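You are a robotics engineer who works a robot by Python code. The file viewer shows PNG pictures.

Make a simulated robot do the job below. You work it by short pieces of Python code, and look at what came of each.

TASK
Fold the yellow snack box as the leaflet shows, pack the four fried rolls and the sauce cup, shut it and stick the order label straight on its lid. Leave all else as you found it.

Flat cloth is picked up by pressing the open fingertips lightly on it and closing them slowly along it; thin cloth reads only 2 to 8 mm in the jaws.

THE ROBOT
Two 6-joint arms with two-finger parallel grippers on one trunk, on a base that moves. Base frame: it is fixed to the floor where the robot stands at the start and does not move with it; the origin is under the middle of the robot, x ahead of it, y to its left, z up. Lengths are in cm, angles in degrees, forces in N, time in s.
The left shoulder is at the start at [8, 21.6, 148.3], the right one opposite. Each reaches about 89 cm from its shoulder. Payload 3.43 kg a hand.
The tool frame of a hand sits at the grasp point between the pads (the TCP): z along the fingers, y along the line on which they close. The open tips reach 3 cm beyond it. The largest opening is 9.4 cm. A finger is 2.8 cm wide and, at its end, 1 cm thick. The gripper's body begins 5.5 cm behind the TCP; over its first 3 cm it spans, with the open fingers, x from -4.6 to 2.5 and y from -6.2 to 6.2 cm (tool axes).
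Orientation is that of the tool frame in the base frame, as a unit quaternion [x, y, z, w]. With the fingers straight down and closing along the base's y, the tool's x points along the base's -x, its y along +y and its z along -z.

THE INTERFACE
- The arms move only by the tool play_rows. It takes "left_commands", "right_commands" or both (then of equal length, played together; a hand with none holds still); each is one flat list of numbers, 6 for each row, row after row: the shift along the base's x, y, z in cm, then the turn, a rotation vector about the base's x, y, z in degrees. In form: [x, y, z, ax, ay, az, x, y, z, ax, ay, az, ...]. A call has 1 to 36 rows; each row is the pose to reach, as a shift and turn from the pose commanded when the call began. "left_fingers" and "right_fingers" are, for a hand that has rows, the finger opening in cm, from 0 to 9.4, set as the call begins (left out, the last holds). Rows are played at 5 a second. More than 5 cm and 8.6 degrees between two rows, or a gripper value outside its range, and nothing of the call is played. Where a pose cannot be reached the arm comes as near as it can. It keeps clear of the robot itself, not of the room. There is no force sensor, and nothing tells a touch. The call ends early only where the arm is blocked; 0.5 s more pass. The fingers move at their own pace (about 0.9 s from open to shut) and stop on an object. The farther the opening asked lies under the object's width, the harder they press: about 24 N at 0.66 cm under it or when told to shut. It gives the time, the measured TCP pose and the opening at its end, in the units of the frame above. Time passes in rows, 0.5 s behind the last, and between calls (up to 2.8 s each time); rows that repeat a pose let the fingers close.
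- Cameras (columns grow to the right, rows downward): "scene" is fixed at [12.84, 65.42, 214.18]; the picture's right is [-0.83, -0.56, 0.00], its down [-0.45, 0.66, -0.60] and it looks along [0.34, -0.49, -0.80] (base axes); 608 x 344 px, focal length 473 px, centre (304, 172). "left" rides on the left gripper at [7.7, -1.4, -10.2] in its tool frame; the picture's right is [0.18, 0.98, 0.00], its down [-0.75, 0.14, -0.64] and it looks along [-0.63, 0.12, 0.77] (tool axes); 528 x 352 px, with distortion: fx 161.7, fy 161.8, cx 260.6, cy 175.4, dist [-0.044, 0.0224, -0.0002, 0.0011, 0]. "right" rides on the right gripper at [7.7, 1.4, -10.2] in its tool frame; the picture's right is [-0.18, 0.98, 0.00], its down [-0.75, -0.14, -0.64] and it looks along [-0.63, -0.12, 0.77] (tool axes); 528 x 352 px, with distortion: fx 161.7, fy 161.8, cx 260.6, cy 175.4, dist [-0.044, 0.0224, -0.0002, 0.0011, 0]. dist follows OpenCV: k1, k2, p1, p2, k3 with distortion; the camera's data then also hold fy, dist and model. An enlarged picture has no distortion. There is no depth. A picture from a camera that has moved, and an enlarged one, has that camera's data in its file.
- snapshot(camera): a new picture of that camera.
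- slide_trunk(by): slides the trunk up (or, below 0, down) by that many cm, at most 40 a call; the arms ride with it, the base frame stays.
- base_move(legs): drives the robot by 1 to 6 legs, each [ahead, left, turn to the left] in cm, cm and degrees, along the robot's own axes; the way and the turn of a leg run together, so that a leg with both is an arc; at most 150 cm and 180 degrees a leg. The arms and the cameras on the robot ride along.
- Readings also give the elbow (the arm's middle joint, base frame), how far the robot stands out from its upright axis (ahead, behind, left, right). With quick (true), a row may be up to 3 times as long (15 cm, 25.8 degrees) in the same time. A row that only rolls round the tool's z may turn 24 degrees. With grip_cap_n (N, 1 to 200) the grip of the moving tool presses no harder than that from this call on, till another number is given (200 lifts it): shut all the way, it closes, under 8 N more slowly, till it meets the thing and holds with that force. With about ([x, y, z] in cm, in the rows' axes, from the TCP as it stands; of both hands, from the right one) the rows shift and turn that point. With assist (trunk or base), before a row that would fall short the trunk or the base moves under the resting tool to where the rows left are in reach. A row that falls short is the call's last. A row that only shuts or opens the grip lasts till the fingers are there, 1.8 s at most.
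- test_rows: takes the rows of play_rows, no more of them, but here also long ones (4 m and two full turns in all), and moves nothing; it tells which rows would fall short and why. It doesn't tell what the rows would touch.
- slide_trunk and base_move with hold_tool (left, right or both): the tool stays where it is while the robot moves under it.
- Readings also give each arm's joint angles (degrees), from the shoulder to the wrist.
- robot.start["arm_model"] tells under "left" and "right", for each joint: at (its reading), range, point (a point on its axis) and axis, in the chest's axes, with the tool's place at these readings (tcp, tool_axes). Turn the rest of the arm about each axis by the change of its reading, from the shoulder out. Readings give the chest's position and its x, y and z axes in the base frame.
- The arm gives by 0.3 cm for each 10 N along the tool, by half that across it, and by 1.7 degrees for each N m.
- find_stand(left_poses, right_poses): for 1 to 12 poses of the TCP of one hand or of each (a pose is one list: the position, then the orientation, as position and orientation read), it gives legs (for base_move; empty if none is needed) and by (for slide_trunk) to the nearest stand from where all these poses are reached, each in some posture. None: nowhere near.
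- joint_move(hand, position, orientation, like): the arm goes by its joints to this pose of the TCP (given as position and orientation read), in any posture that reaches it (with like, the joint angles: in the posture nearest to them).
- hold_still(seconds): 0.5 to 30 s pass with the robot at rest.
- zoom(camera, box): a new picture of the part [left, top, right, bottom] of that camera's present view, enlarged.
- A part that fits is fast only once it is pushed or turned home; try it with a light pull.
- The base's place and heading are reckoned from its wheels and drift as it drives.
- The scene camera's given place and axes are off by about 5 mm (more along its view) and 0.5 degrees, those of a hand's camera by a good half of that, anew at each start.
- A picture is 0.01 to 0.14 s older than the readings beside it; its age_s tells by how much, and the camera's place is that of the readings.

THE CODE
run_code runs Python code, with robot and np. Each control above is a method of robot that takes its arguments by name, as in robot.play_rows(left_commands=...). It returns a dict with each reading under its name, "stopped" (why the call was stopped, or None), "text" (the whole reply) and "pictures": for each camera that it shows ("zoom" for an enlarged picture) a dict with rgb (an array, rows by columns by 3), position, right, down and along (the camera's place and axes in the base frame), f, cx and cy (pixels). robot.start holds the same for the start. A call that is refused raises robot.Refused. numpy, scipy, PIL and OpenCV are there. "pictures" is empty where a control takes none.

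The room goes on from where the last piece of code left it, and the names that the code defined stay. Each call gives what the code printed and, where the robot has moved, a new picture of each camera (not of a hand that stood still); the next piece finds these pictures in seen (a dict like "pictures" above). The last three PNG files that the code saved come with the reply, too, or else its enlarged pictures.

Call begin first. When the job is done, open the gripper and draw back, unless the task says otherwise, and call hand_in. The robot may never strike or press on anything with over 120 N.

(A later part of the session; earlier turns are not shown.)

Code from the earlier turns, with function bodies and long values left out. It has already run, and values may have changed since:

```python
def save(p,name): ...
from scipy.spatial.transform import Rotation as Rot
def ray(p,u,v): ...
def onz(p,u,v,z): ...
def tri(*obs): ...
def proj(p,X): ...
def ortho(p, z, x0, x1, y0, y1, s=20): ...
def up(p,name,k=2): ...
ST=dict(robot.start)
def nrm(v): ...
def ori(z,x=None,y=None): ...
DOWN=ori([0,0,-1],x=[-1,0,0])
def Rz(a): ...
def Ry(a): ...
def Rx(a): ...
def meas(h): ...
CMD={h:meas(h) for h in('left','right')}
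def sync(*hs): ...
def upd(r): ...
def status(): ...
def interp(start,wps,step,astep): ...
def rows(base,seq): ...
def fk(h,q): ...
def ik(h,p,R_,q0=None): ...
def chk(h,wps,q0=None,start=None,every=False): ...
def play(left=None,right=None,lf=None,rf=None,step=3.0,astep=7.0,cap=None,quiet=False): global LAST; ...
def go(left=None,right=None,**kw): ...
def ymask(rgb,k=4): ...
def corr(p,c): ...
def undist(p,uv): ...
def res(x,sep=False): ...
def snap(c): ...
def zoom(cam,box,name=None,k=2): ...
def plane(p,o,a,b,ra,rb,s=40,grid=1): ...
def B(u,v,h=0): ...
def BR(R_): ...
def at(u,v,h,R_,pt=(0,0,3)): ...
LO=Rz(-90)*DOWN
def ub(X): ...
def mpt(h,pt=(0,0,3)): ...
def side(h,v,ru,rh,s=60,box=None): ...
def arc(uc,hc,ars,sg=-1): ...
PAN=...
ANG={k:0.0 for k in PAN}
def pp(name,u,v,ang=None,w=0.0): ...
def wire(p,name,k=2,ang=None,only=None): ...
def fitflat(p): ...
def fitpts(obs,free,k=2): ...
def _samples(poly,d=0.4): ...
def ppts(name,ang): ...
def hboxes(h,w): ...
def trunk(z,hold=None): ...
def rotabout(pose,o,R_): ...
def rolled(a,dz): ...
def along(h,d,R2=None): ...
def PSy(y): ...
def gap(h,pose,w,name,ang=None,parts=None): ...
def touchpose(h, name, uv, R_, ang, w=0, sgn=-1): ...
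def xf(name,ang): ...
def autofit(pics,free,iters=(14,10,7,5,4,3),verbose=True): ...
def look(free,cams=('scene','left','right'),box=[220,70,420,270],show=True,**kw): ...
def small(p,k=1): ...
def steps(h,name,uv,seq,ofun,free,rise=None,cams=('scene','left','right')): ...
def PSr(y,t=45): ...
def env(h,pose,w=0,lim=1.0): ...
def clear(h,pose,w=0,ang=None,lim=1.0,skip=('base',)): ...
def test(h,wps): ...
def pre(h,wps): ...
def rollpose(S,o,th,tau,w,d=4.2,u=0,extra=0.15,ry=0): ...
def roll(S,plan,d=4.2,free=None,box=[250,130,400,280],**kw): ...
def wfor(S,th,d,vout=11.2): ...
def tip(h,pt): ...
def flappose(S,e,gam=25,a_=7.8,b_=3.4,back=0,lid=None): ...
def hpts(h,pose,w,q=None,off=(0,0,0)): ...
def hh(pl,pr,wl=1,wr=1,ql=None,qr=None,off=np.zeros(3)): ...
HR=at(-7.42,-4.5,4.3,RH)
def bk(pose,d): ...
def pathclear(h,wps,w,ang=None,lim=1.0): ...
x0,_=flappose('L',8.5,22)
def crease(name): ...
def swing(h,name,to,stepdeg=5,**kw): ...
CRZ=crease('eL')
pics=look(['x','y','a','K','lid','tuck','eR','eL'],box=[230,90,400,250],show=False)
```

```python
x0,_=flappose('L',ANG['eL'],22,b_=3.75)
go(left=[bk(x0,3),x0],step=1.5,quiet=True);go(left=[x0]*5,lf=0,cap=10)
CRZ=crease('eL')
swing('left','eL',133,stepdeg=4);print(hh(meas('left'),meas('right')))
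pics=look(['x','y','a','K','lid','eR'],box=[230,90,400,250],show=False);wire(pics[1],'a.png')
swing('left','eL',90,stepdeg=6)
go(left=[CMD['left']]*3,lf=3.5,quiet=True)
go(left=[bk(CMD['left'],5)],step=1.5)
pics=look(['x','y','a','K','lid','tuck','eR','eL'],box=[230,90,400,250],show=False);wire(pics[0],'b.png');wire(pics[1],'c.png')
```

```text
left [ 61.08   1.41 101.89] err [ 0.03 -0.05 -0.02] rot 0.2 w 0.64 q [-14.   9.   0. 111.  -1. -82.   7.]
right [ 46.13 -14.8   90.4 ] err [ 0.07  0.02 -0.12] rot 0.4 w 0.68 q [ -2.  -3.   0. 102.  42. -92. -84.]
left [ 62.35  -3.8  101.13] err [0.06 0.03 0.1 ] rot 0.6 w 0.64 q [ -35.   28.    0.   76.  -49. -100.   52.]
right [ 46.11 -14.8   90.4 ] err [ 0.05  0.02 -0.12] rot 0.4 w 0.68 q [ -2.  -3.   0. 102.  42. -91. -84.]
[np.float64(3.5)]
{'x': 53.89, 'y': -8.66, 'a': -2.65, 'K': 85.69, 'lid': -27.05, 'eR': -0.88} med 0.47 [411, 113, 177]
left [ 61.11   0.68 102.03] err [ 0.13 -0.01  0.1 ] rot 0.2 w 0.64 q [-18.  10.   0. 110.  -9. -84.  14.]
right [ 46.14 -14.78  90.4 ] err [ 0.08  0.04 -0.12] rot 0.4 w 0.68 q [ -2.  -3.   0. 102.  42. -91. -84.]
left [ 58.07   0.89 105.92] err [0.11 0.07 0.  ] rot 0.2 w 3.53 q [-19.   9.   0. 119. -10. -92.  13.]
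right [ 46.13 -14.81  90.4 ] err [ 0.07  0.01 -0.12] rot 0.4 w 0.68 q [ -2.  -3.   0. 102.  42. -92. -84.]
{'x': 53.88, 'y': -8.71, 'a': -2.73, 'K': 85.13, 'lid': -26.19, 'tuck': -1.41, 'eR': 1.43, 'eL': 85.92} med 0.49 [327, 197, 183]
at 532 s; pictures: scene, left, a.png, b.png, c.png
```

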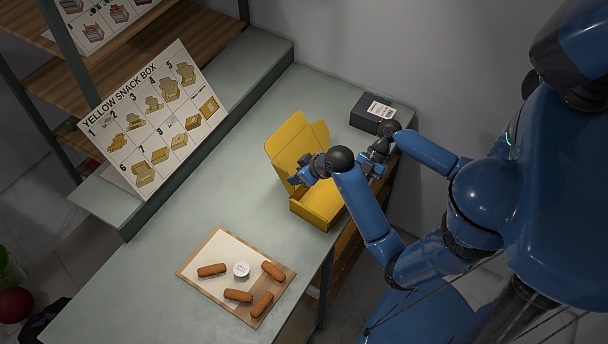

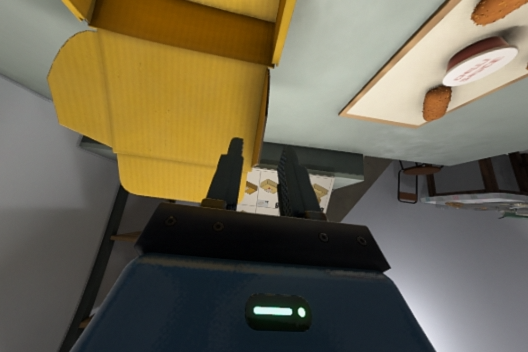

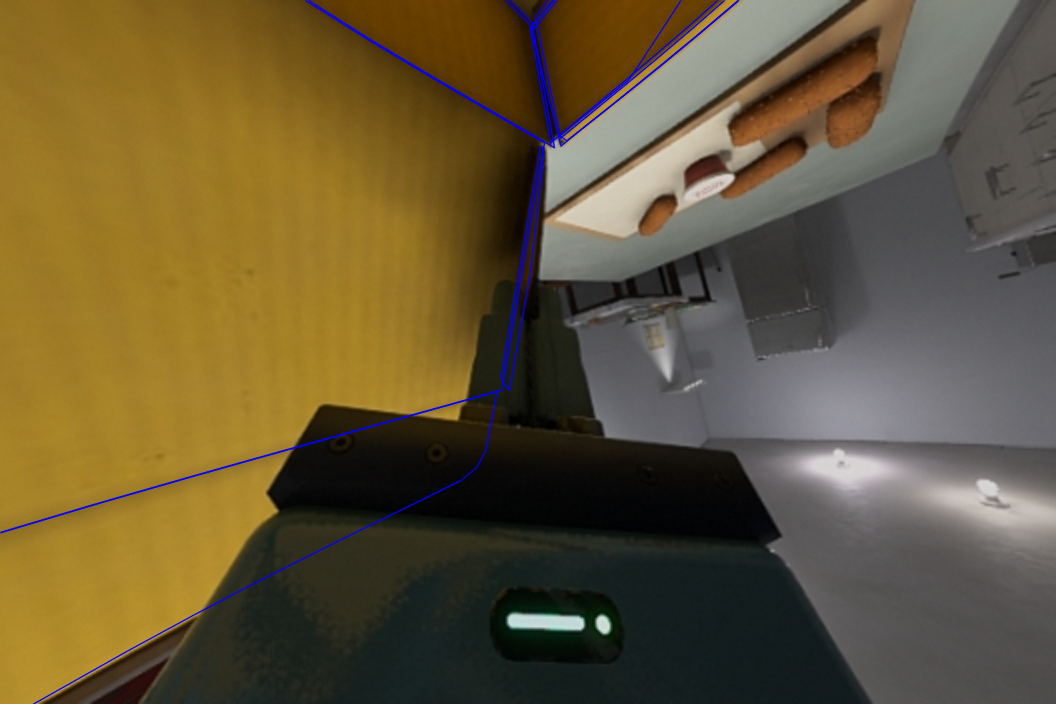

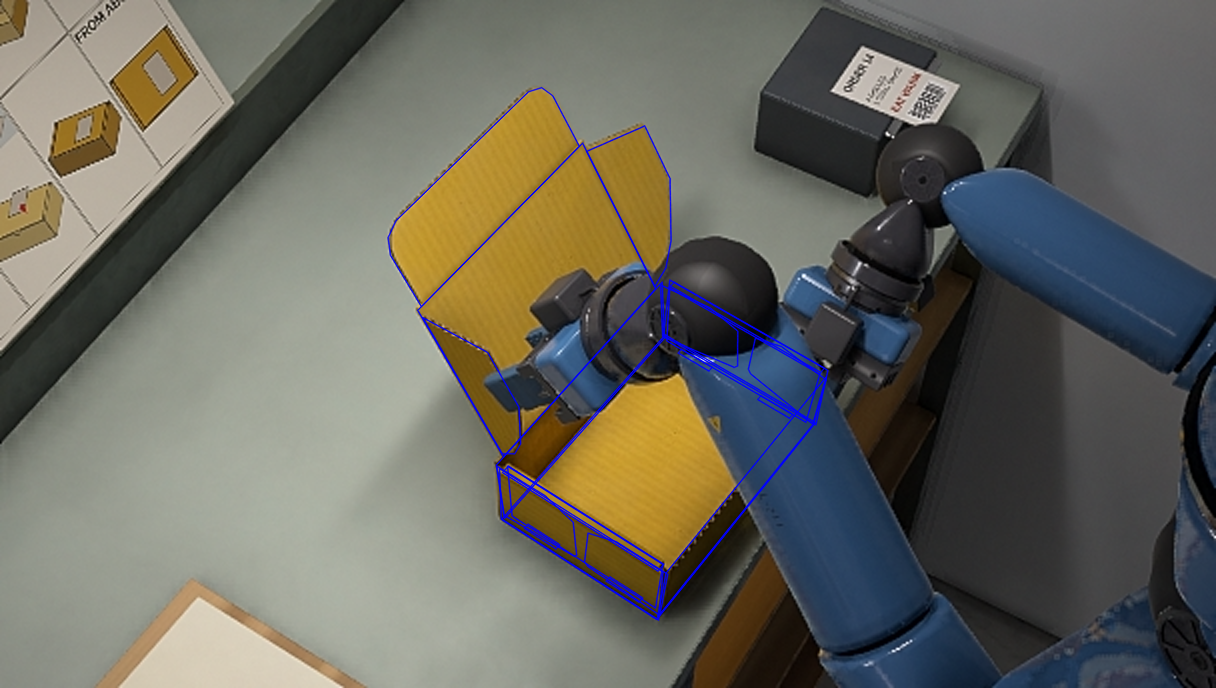

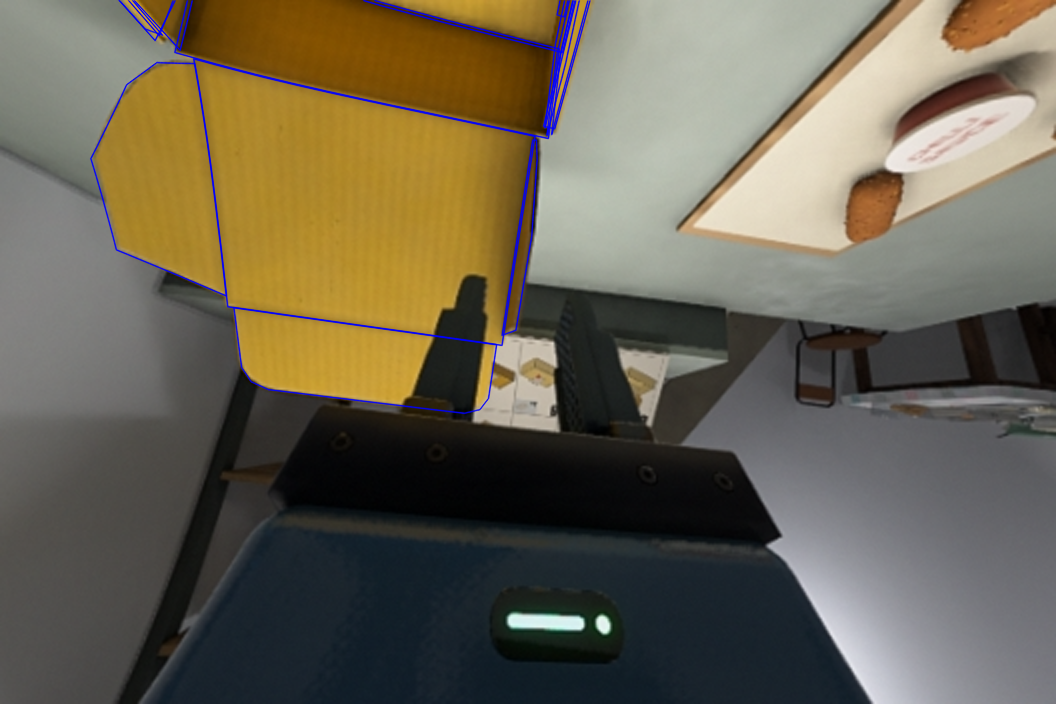

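```python
go(right=[CMD['right']]*3,rf=3.3,quiet=True)
go(right=[bk(CMD['right'],11)],quiet=True)
LH=Ry(-4)*Rx(-42)*LO;HL=at(-7.42,4.5,4.3,LH)
x5,_=flappose('R',ANG['eR'],22,back=5.5,b_=3.6)
wl=[at(-3,12,20,Ry(-25)*Rz(-30)*DOWN),at(-7.9,11.5,12.5,LH)]
wr=[at(0,-20,17,Rx(50)*Rz(70)*DOWN),x5]
pathclear('right',wr,3.5,lim=2);pathclear('left',wl,3.5,lim=1.5)
chk('right',wr);chk('left',wl);print(pre('right',wr),pre('left',wl))
```

```text
right end q [  19.   55.    0.   12.   61. -104.  -88.] worst 1.66 elbow [ 41.27 -40.22 123.2 ] wrist [ 67.77 -49.39 107.84]
left end q [   9.    2.    0.  112.   46. -112.  -85.] worst 0.0 elbow [ 15.87  14.11 104.59] wrist [ 46.07  18.92 113.92]
[(array([ 49.1, -26.6, 100.8]), array([  17.,    7.,    0.,  107.,   51., -115.,  -73.]), 0.45), (array([ 50.3, -28. , 101.5]), array([  19.,    9.,    0.,  105.,   53., -115.,  -70.]), 0.93), (array([ 51.6, -29.5, 102.2]), array([  21.,   12.,    0.,  102.,   55., -115.,  -67.]), 1.33), (array([ 52.8, -31. , 102.9]), array([  22.,   14.,    0.,   98.,   56., -115.,  -64.]), 1.66), (array([ 55.5, -30.9, 102.4]), array([  22.,   20.,    0.,   88.,   58., -115.,  -64.]), 1.13), (array([ 58.1, -30.8, 101.9]), array([  21.,   26.,    0.,   76.,   60., -115.,  -66.]), 0.48), (array([ 66. , -30.4, 100.5]), array([  19.,   55.,    0.,   12.,   61., -104.,  -88.]), 0.71)] []
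at 534 s; pictures: scene, right
```

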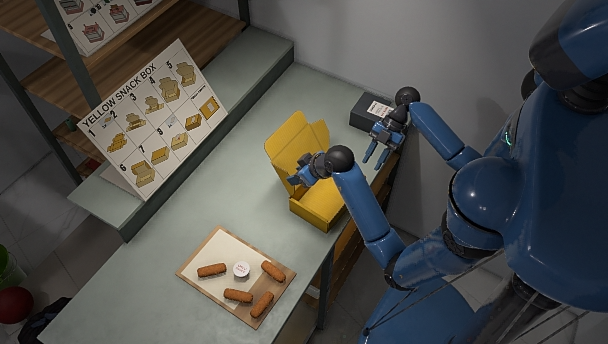

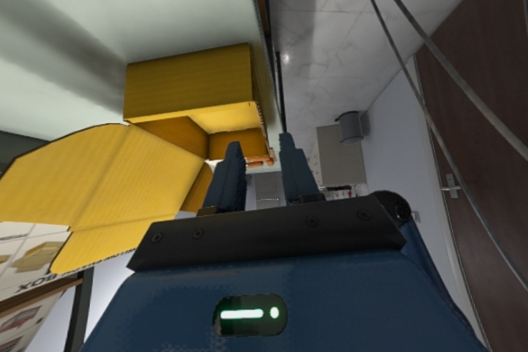

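```python
go(left=wl,quiet=True)
r=robot.base_move(legs=[[2.5,0,0]]);upd(r);sync();print(r['stopped'],ST['chest position'])
pics=look(['x','y','a','F','K','lid','tuck','eR','eL'],box=[230,90,400,250],show=False)
HL=at(-7.42,4.5,4.3,LH);x5,_=flappose('R',ANG['eR'],22,back=5.5,b_=3.6)
wr=[at(0,-20,15,Ry(-12)*Rx(58)*Rz(80)*DOWN),x5];wl=[at(-7.9,11.5,12.5,LH)]
pathclear('right',wr,3.5,lim=2);print(pre('right',wr))
go(left=wl,right=wr);go(left=[HL],step=1.5)
pics=look(['x','y','a','F','K','lid','tuck','eR','eL'],box=[230,90,400,250])
```

```text
None [5.82, -8.14, 140.51]
{'x': 53.97, 'y': -8.82, 'a': -2.7, 'F': 85.38, 'K': 85.16, 'lid': -25.78, 'tuck': -1.52, 'eR': -1.54, 'eL': 88.31} med 0.50 [434, 366, 418]
[(array([ 66.5, -30.6, 100.2]), array([  19.,   55.,    0.,   12.,   60., -108.,  -90.]), 0.17)]
PRECHECK
  right
  (array([ 66.5, -30.6, 100.2]), array([  19.,   55.,    0.,   12.,   60., -108.,  -90.]), 0.17)
Traceback (most recent call last):
  File "code120", line 7, in <module>
    go(left=wl,right=wr);go(left=[HL],step=1.5)
    ~~^^^^^^^^^^^^^^^^^^
  File "code11", line 16, in go
    print('PRECHECK',h,*b[:3],sep='\n  ');raise RuntimeError('precheck')
                                          ^^^^^^^^^^^^^^^^^^^^^^^^^^^^^^
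RuntimeError: precheck
at 539 s; pictures: scene, right, left, 948_zoom.png
```

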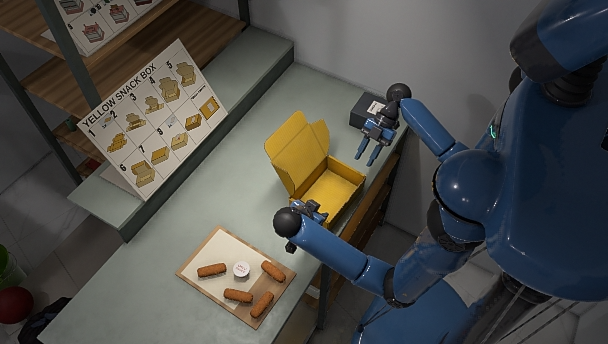

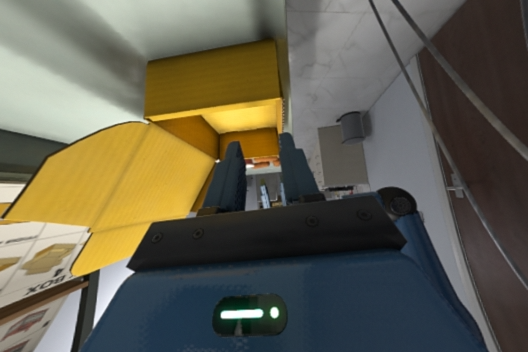

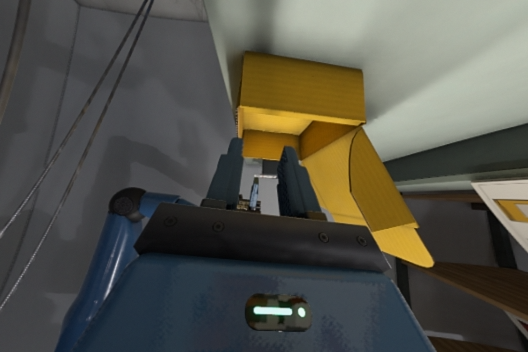

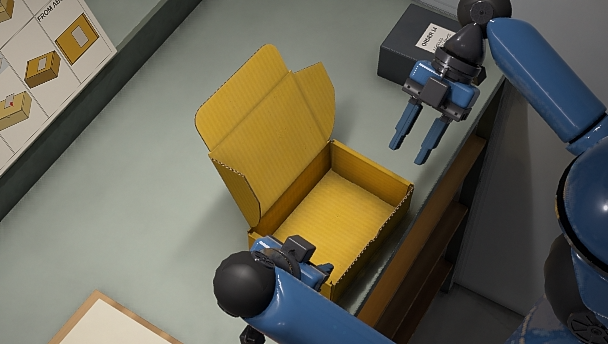

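```python
x5,_=flappose('R',8,22,back=5.0,b_=3.6);x0,_=flappose('R',8,22,b_=3.6)
sh=B(*pp('eR',21.75,-14.5))-B(*pp('eR',21.75,-14.5,{**ANG,'eR':8}));print(sh)
x5=(x5[0]+sh,x5[1]);xa=(x0[0]+sh,x0[1])
wr=[at(0,-20,15,Ry(-12)*Rx(58)*Rz(80)*DOWN),x5]
go(left=wl,right=wr,quiet=True);go(left=[HL],step=1.5)
pics=look(['x','y','a','F','K','lid','tuck','eR','eL'],box=[230,90,400,250])
```

```text
[ 0.69 -0.08 -0.41]
left [46.53 -2.05 90.56] err [-0.18 -0.09  0.04] rot 0.3 w 3.53 q [ -3.  -5.   0. 104.  42. -94. -86.]
right [ 65.45 -30.08 100.58] err [-0.09 -0.09 -0.01] rot 0.1 w 3.31 q [  20.   36.    0.   52.   65. -109.  -68.]
{'x': 54.08, 'y': -8.75, 'a': -2.51, 'F': 84.68, 'K': 86.75, 'lid': -28.0, 'tuck': -0.85, 'eR': -0.02, 'eL': 89.1} med 0.50 [430, 269, 358]
at 544 s; pictures: scene, right, left, a.png, b.png, c.png
```

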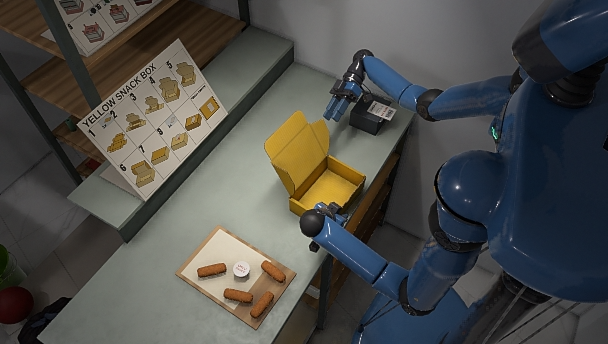

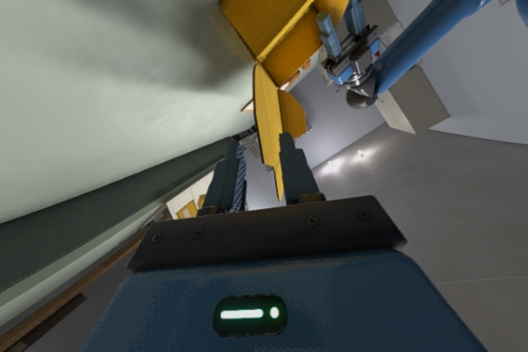

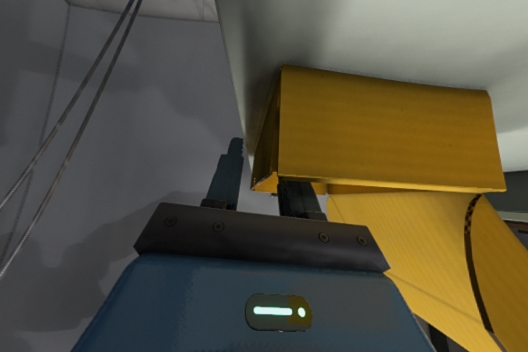

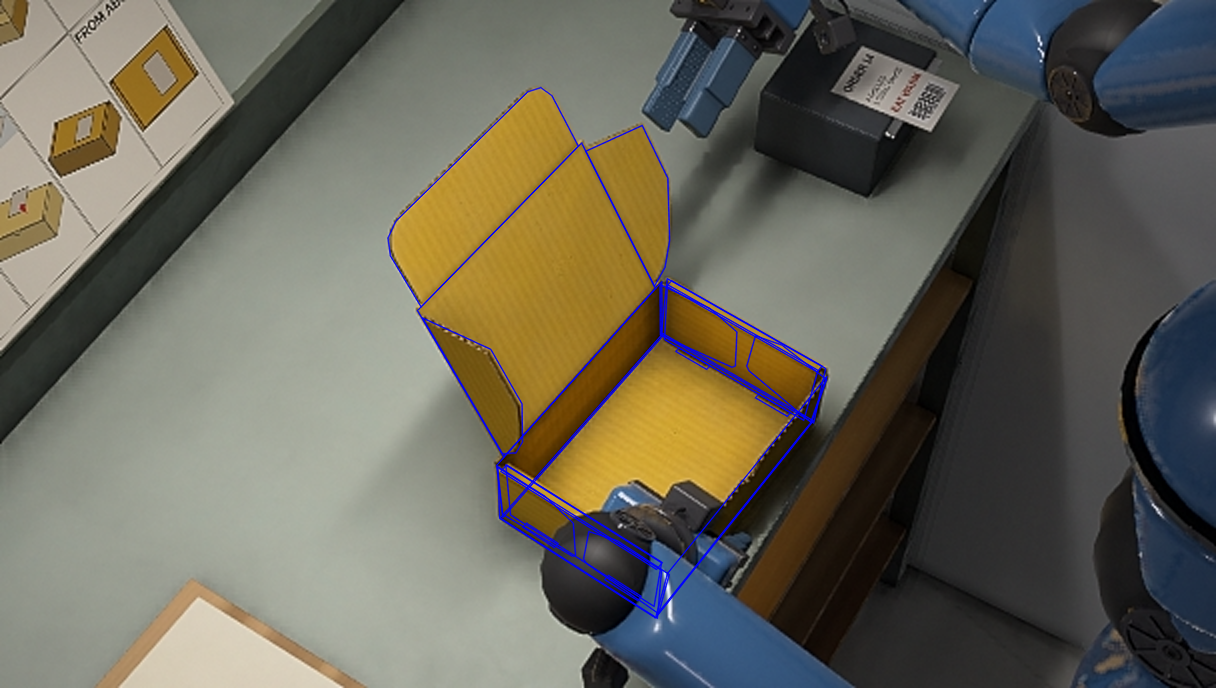

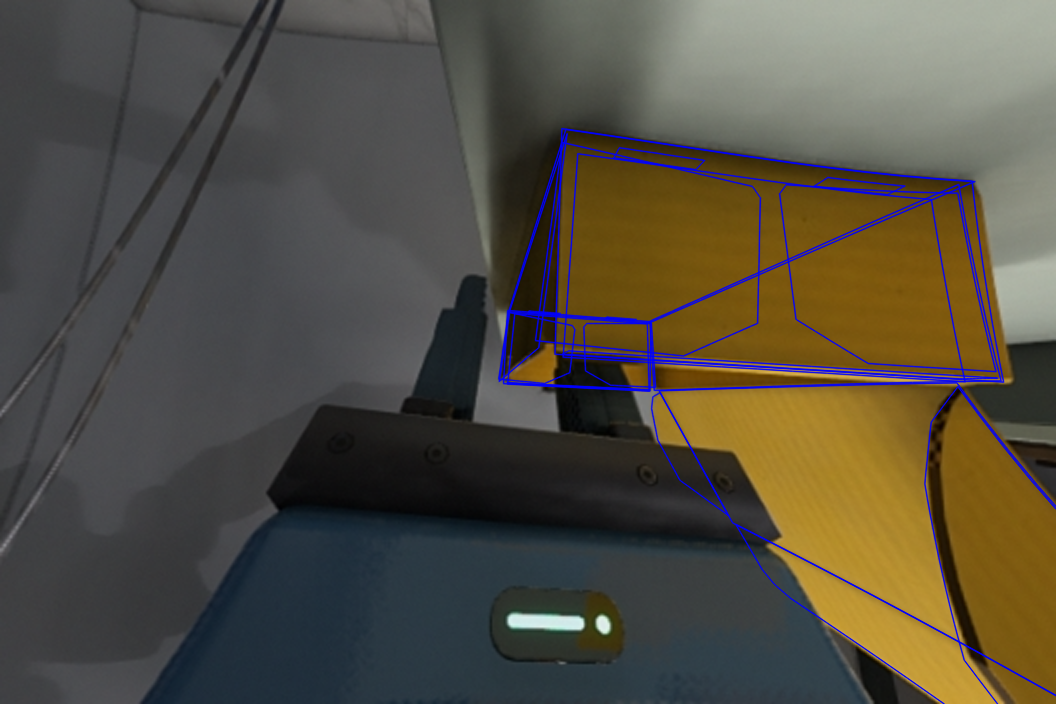

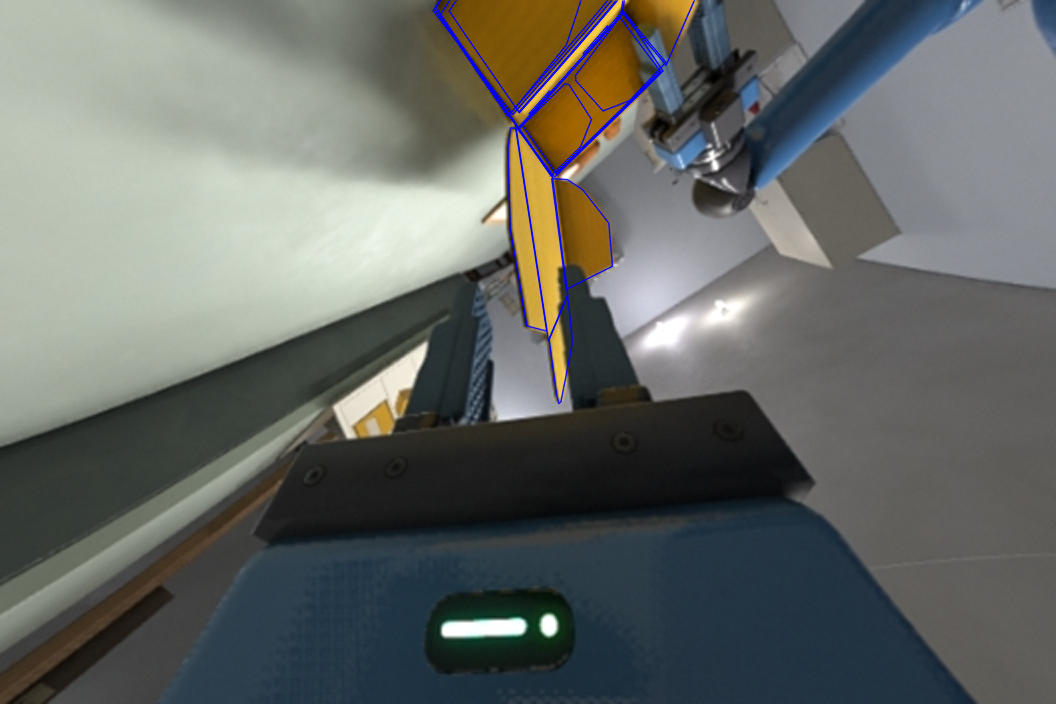

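```python
go(left=[HL]*5,lf=0,cap=16,quiet=True)
ANG.update(K=85.3,lid=-26.3)
x0,_=flappose('R',7,22,b_=3.9)
go(right=[xa,x0],step=1.5,quiet=True)
go(right=[x0]*5,rf=0,cap=10)
pics=look(['x','y','a','K','lid','tuck','eL'],box=[230,90,400,250],show=False);wire(pics[2],'a.png')
ANG['eR']=7;CRZ=crease('eR')
for to in(50,90):
    swing('right','eR',to)
    pics=look(['x','y','a','K','lid','tuck','eL'],box=[230,90,400,250],show=False);wire(pics[0],'b.png')
wire(pics[2],'c.png')
```

```text
left [46.52 -2.07 90.55] err [-0.19 -0.11  0.03] rot 0.2 w 0.7 q [ -3.  -5.   0. 104.  42. -94. -86.]
right [ 64.75 -25.54  99.07] err [-0.16 -0.02  0.07] rot 0.4 w 0.64 q [  16.   33.    0.   54.   66. -106.  -67.]
{'x': 53.94, 'y': -8.76, 'a': -2.96, 'K': 87.34, 'lid': -25.21, 'tuck': -5.17, 'eL': 85.98} med 0.49 [404, 213, 340]
left [46.45 -2.06 90.46] err [-0.26 -0.1  -0.06] rot 0.3 w 0.7 q [ -3.  -5.   0. 104.  42. -94. -86.]
right [ 60.89 -23.84 101.07] err [-0.15 -0.19 -0.02] rot 0.3 w 0.64 q [  9.   6.   0. 108.  41. -86. -26.]
{'x': 53.75, 'y': -8.84, 'a': -3.49, 'K': 84.42, 'lid': -20.83, 'tuck': -4.15, 'eL': 86.52} med 0.44 [437, 218, 241]
left [46.47 -2.06 90.47] err [-0.24 -0.1  -0.05] rot 0.3 w 0.7 q [ -3.  -5.   0. 104.  42. -94. -86.]
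right [ 59.26 -19.74 102.04] err [-0.13 -0.12 -0.03] rot 0.4 w 0.64 q [-17.   2.   0. 119. -11. -83.  20.]
{'x': 53.76, 'y': -8.96, 'a': -3.78, 'K': 85.74, 'lid': -22.41, 'tuck': -1.98, 'eL': 87.47} med 0.50 [434, 221, 105]
at 555 s; pictures: scene, right, left, a.png, b.png, c.png
```

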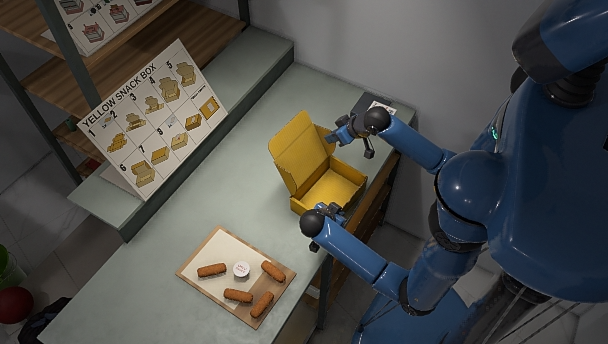

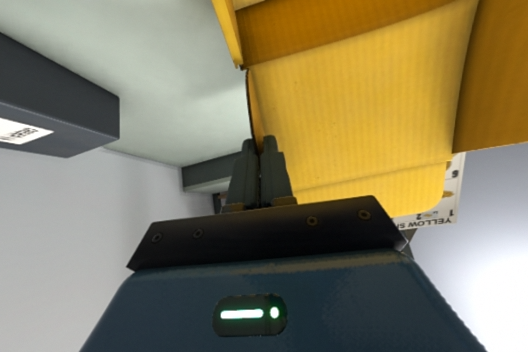

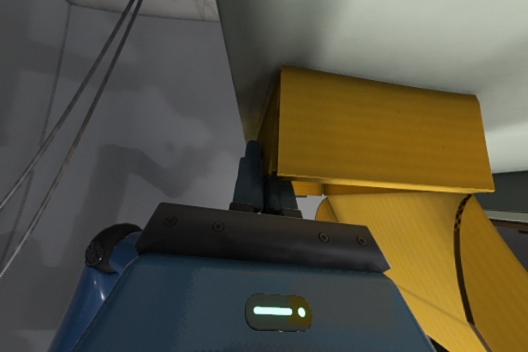

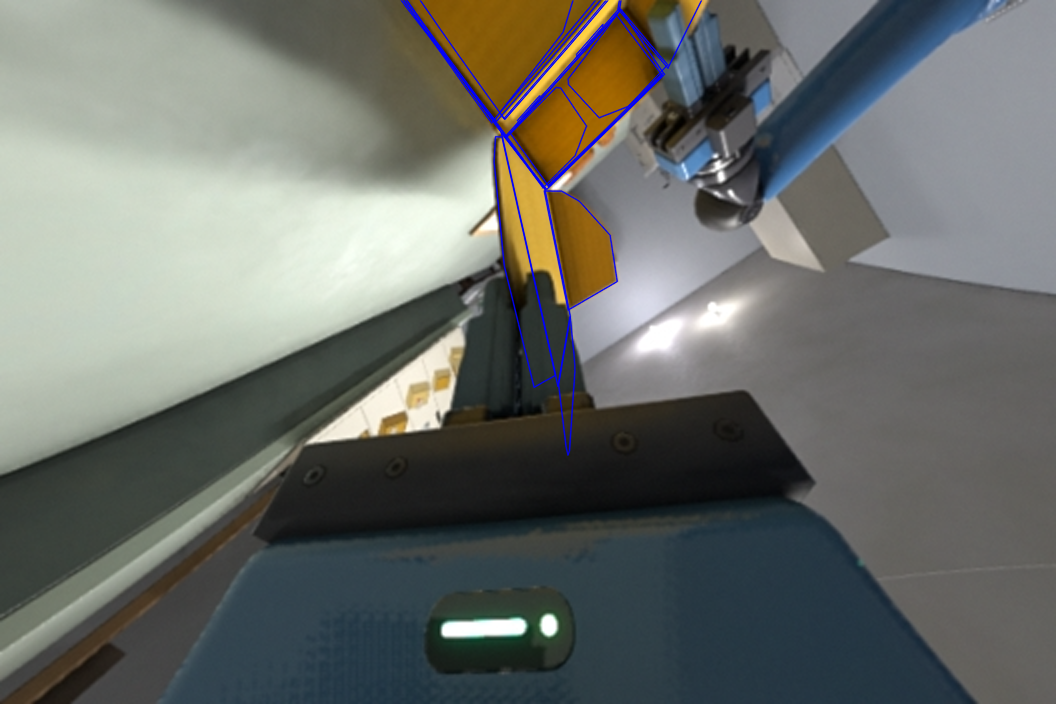

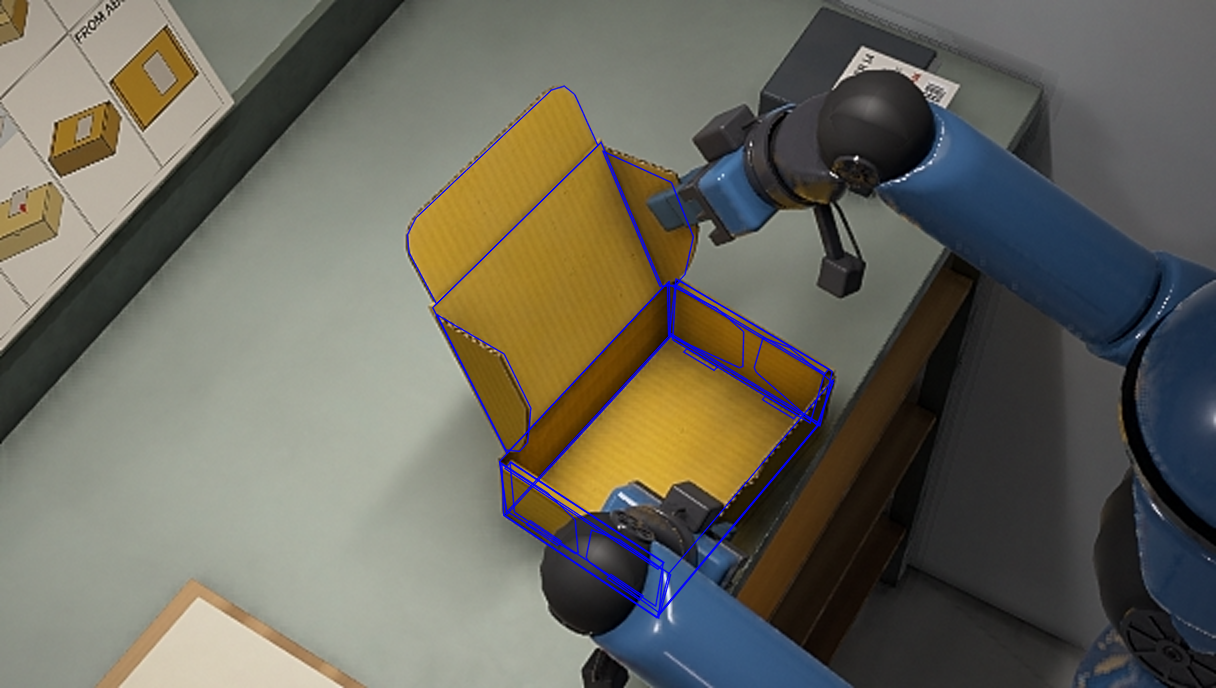

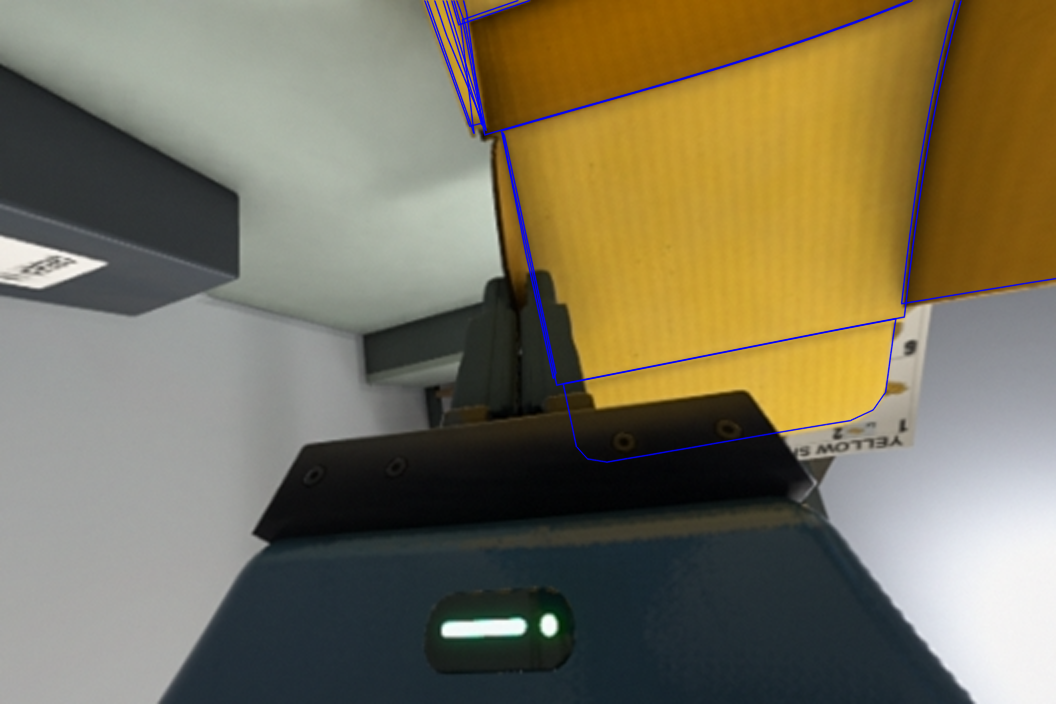

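```python
autofit(pics,['eR']);lag=90-ANG['eR'];ANG['eR']=90
CRZ=crease('eR');o,ax=CRZ
P=rotabout(CMD['right'],o,Rot.from_rotvec(ax*np.radians(47)));q,e=ik('right',*P);d=hh(CMD['left'],P,1,1,np.array(ST['left_joint angles']),q);print(d,np.round(q),e,clear('right',P,0.6,{'eR':135}))
if min(d)>2:
    swing('right','eR',137,stepdeg=4)
    pics=look(['x','y','a','K','lid','eR'],box=[230,90,400,250],show=False);wire(pics[2],'a.png');ANG['eR']=137
    swing('right','eR',92,stepdeg=6)
    go(right=[CMD['right']]*3,rf=3.5,quiet=True)
    go(right=[bk(CMD['right'],5)],step=1.5);ANG['eR']=87
    pics=look(['x','y','a','K','lid','tuck','eR','eL'],box=[230,90,400,250],show=False);wire(pics[0],'b.png');wire(pics[2],'c.png')
```

```text
{'eR': 81.26} med 0.50 [432, 221, 110]
[np.float64(3.4), np.float64(7.0), np.float64(7.3), np.float64(7.5)] [ -36.   24.    0.   83.  -52. -106.   60.] 1.233429799622918e-13 ['tip+/eR -0.3', 'fin+/eR -0.3', 'tip-/eR 0.5', 'fin-/eR 0.6']
left [46.49 -2.04 90.47] err [-0.22 -0.08 -0.05] rot 0.3 w 0.7 q [ -3.  -5.   0. 104.  42. -94. -86.]
right [ 61.   -14.93 101.37] err [-0.04  0.09 -0.03] rot 0.4 w 0.64 q [ -36.   23.    0.   84.  -52. -107.   60.]
{'x': 53.74, 'y': -9.02, 'a': -4.1, 'K': 84.91, 'lid': -22.65, 'eR': 129.06} med 0.46 [278, 214, 100]
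left [46.5  -2.08 90.46] err [-0.21 -0.12 -0.06] rot 0.3 w 0.7 q [ -3.  -5.   0. 104.  42. -94. -87.]
right [ 59.1  -19.44 102.09] err [-0.29 -0.03  0.01] rot 0.3 w 0.64 q [-19.   2.   0. 119. -14. -84.  22.]
left [46.48 -2.11 90.42] err [-0.23 -0.15 -0.1 ] rot 0.2 w 0.7 q [ -3.  -5.   0. 104.  42. -94. -86.]
right [ 55.9  -19.29 105.89] err [-0.31 -0.07 -0.04] rot 0.3 w 3.56 q [-21.   1.   0. 128. -16. -92.  22.]
{'x': 53.84, 'y': -8.88, 'a': -3.69, 'K': 85.46, 'lid': -21.24, 'tuck': -3.04, 'eR': 83.74, 'eL': 86.03} med 0.48 [441, 225, 211]
at 562 s; pictures: scene, right, a.png, b.png, c.png
```

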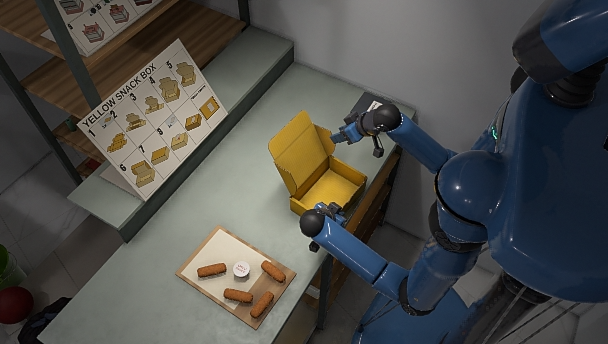

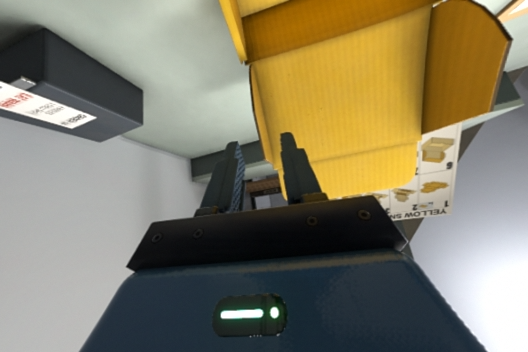

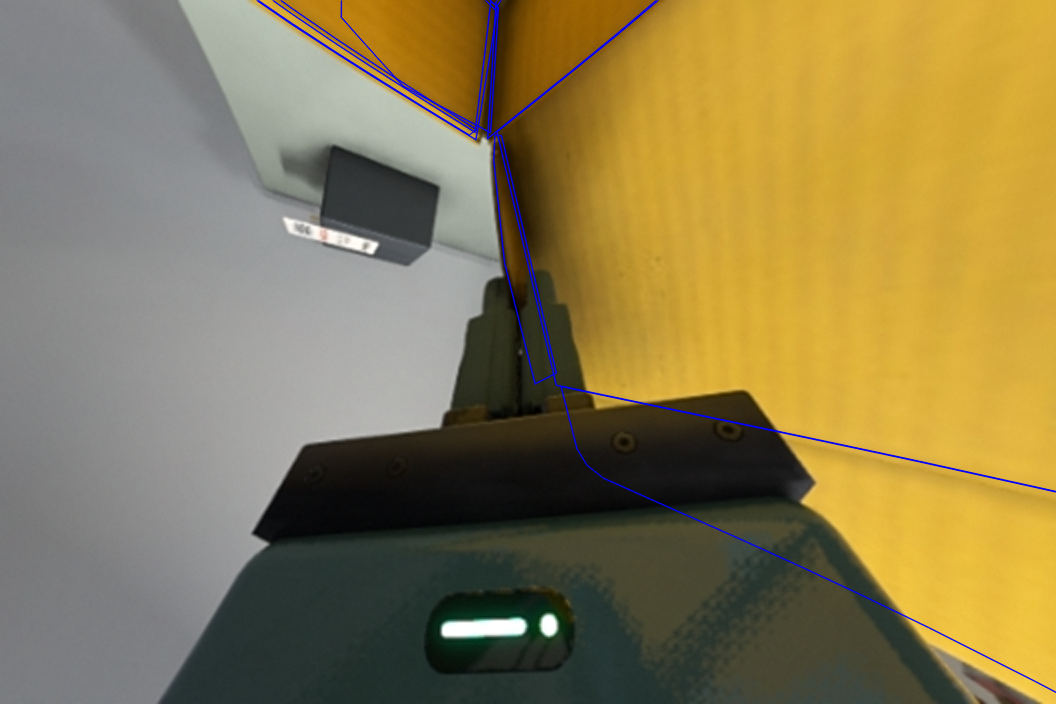

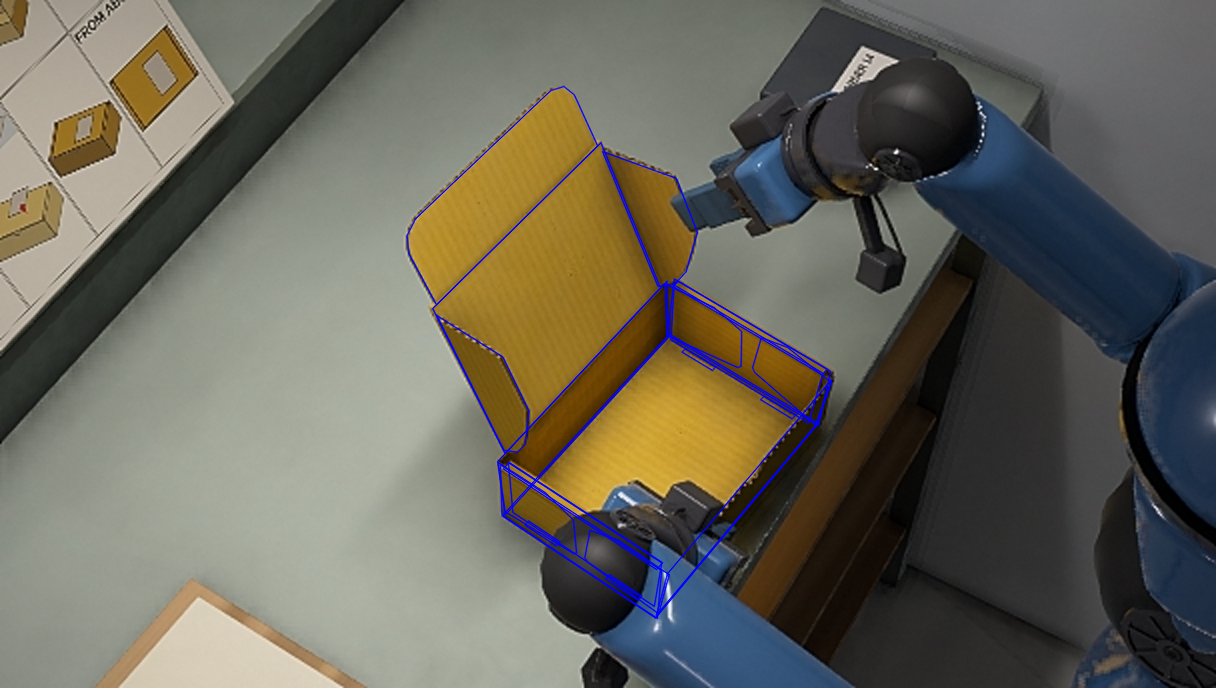

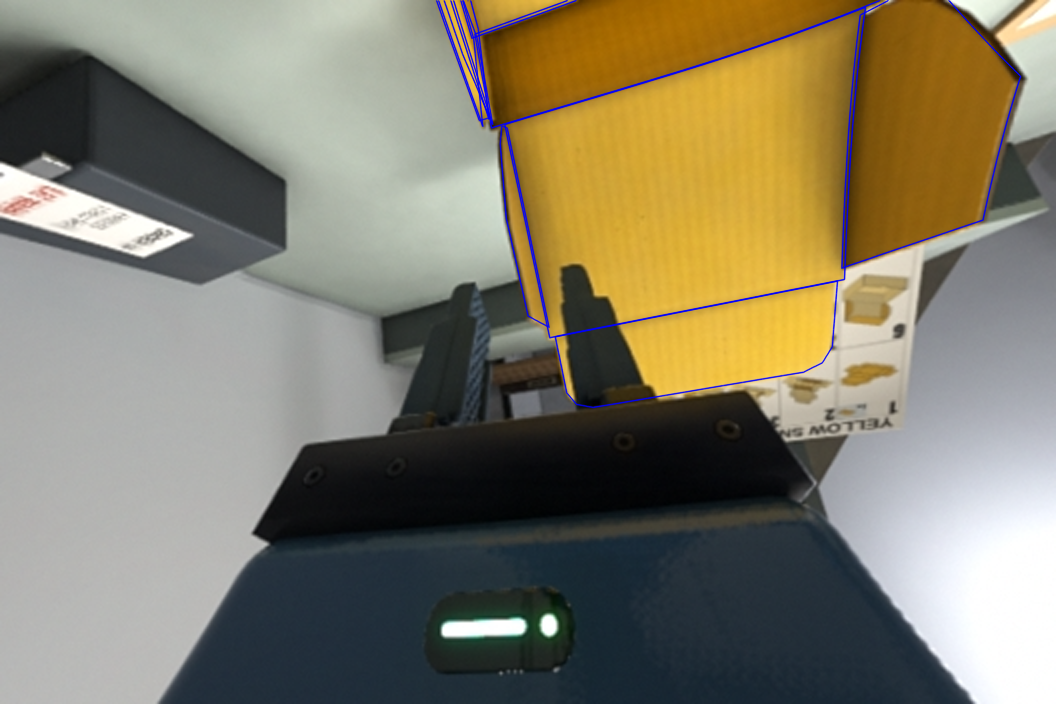

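```python
x0,_=flappose('R',ANG['eR'],22,b_=3.9)
go(right=[bk(x0,3),x0],step=1.5,quiet=True);go(right=[x0]*5,rf=0,cap=12)
CRZ=crease('eR');o,ax=CRZ
swing('right','eR',134,stepdeg=4);print(hh(meas('left'),meas('right')))
pics=look(['x','y','a','K','lid','eR'],box=[230,90,400,250],show=False);got=ANG['eR'];ANG['eR']=134
to=min(143,134+(134.5-got));print('to',to)
if to>134.5: swing('right','eR',to,stepdeg=3);print(hh(meas('left'),meas('right')))
hold=ANG['eR'];ANG['eR']=133
pics=look(['x','y','a','K','lid','eR'],box=[230,90,400,250],show=False);wire(pics[2],'a.png');ANG['eR']=hold
swing('right','eR',92,stepdeg=6)
go(right=[CMD['right']]*3,rf=3.5,quiet=True)
go(right=[bk(CMD['right'],5)],step=1.5);ANG['eR']=87
pics=look(['x','y','a','K','lid','tuck','eR','eL'],box=[230,90,400,250],show=False);wire(pics[0],'b.png');wire(pics[2],'c.png')
```

```text
left [46.46 -2.08 90.42] err [-0.25 -0.12 -0.1 ] rot 0.2 w 0.7 q [ -3.  -5.   0. 104.  42. -94. -86.]
right [ 58.43 -19.83 101.95] err [-0.28 -0.24  0.1 ] rot 0.5 w 0.23 q [-16.  -1.   0. 121.  -8. -78.  14.]
left [46.54 -2.04 90.49] err [-0.17 -0.08 -0.03] rot 0.3 w 0.7 q [ -3.  -5.   0. 104.  42. -94. -87.]
right [ 60.47 -14.6  100.96] err [-0.23 -0.26 -0.09] rot 0.6 w 0.23 q [ -37.   22.    0.   85.  -54. -105.   58.]
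[np.float64(2.6)]
{'x': 53.81, 'y': -8.83, 'a': -4.15, 'K': 87.11, 'lid': -24.14, 'eR': 134.07} med 0.53 [265, 213, 96]
to 134.43268816308634
{'x': 53.82, 'y': -8.82, 'a': -4.13, 'K': 87.14, 'lid': -24.1, 'eR': 134.11} med 0.53 [263, 216, 94]
left [46.44 -2.06 90.47] err [-0.27 -0.1  -0.05] rot 0.4 w 0.7 q [ -3.  -5.   0. 104.  42. -94. -86.]
right [ 58.35 -18.86 101.88] err [-0.39 -0.23  0.01] rot 0.2 w 0.23 q [-22.   1.   0. 119. -19. -82.  23.]
left [46.45 -2.05 90.48] err [-0.26 -0.09 -0.04] rot 0.3 w 0.7 q [ -3.  -5.   0. 104.  42. -94. -86.]
right [ 55.15 -18.34 105.76] err [-0.25 -0.09  0.19] rot 0.2 w 3.52 q [-25.  -1.   0. 128. -21. -90.  23.]
{'x': 53.82, 'y': -8.82, 'a': -3.57, 'K': 85.66, 'lid': -21.16, 'tuck': -3.87, 'eR': 89.54, 'eL': 86.55} med 0.48 [444, 211, 212]
at 574 s; pictures: scene, right, a.png, b.png, c.png
```

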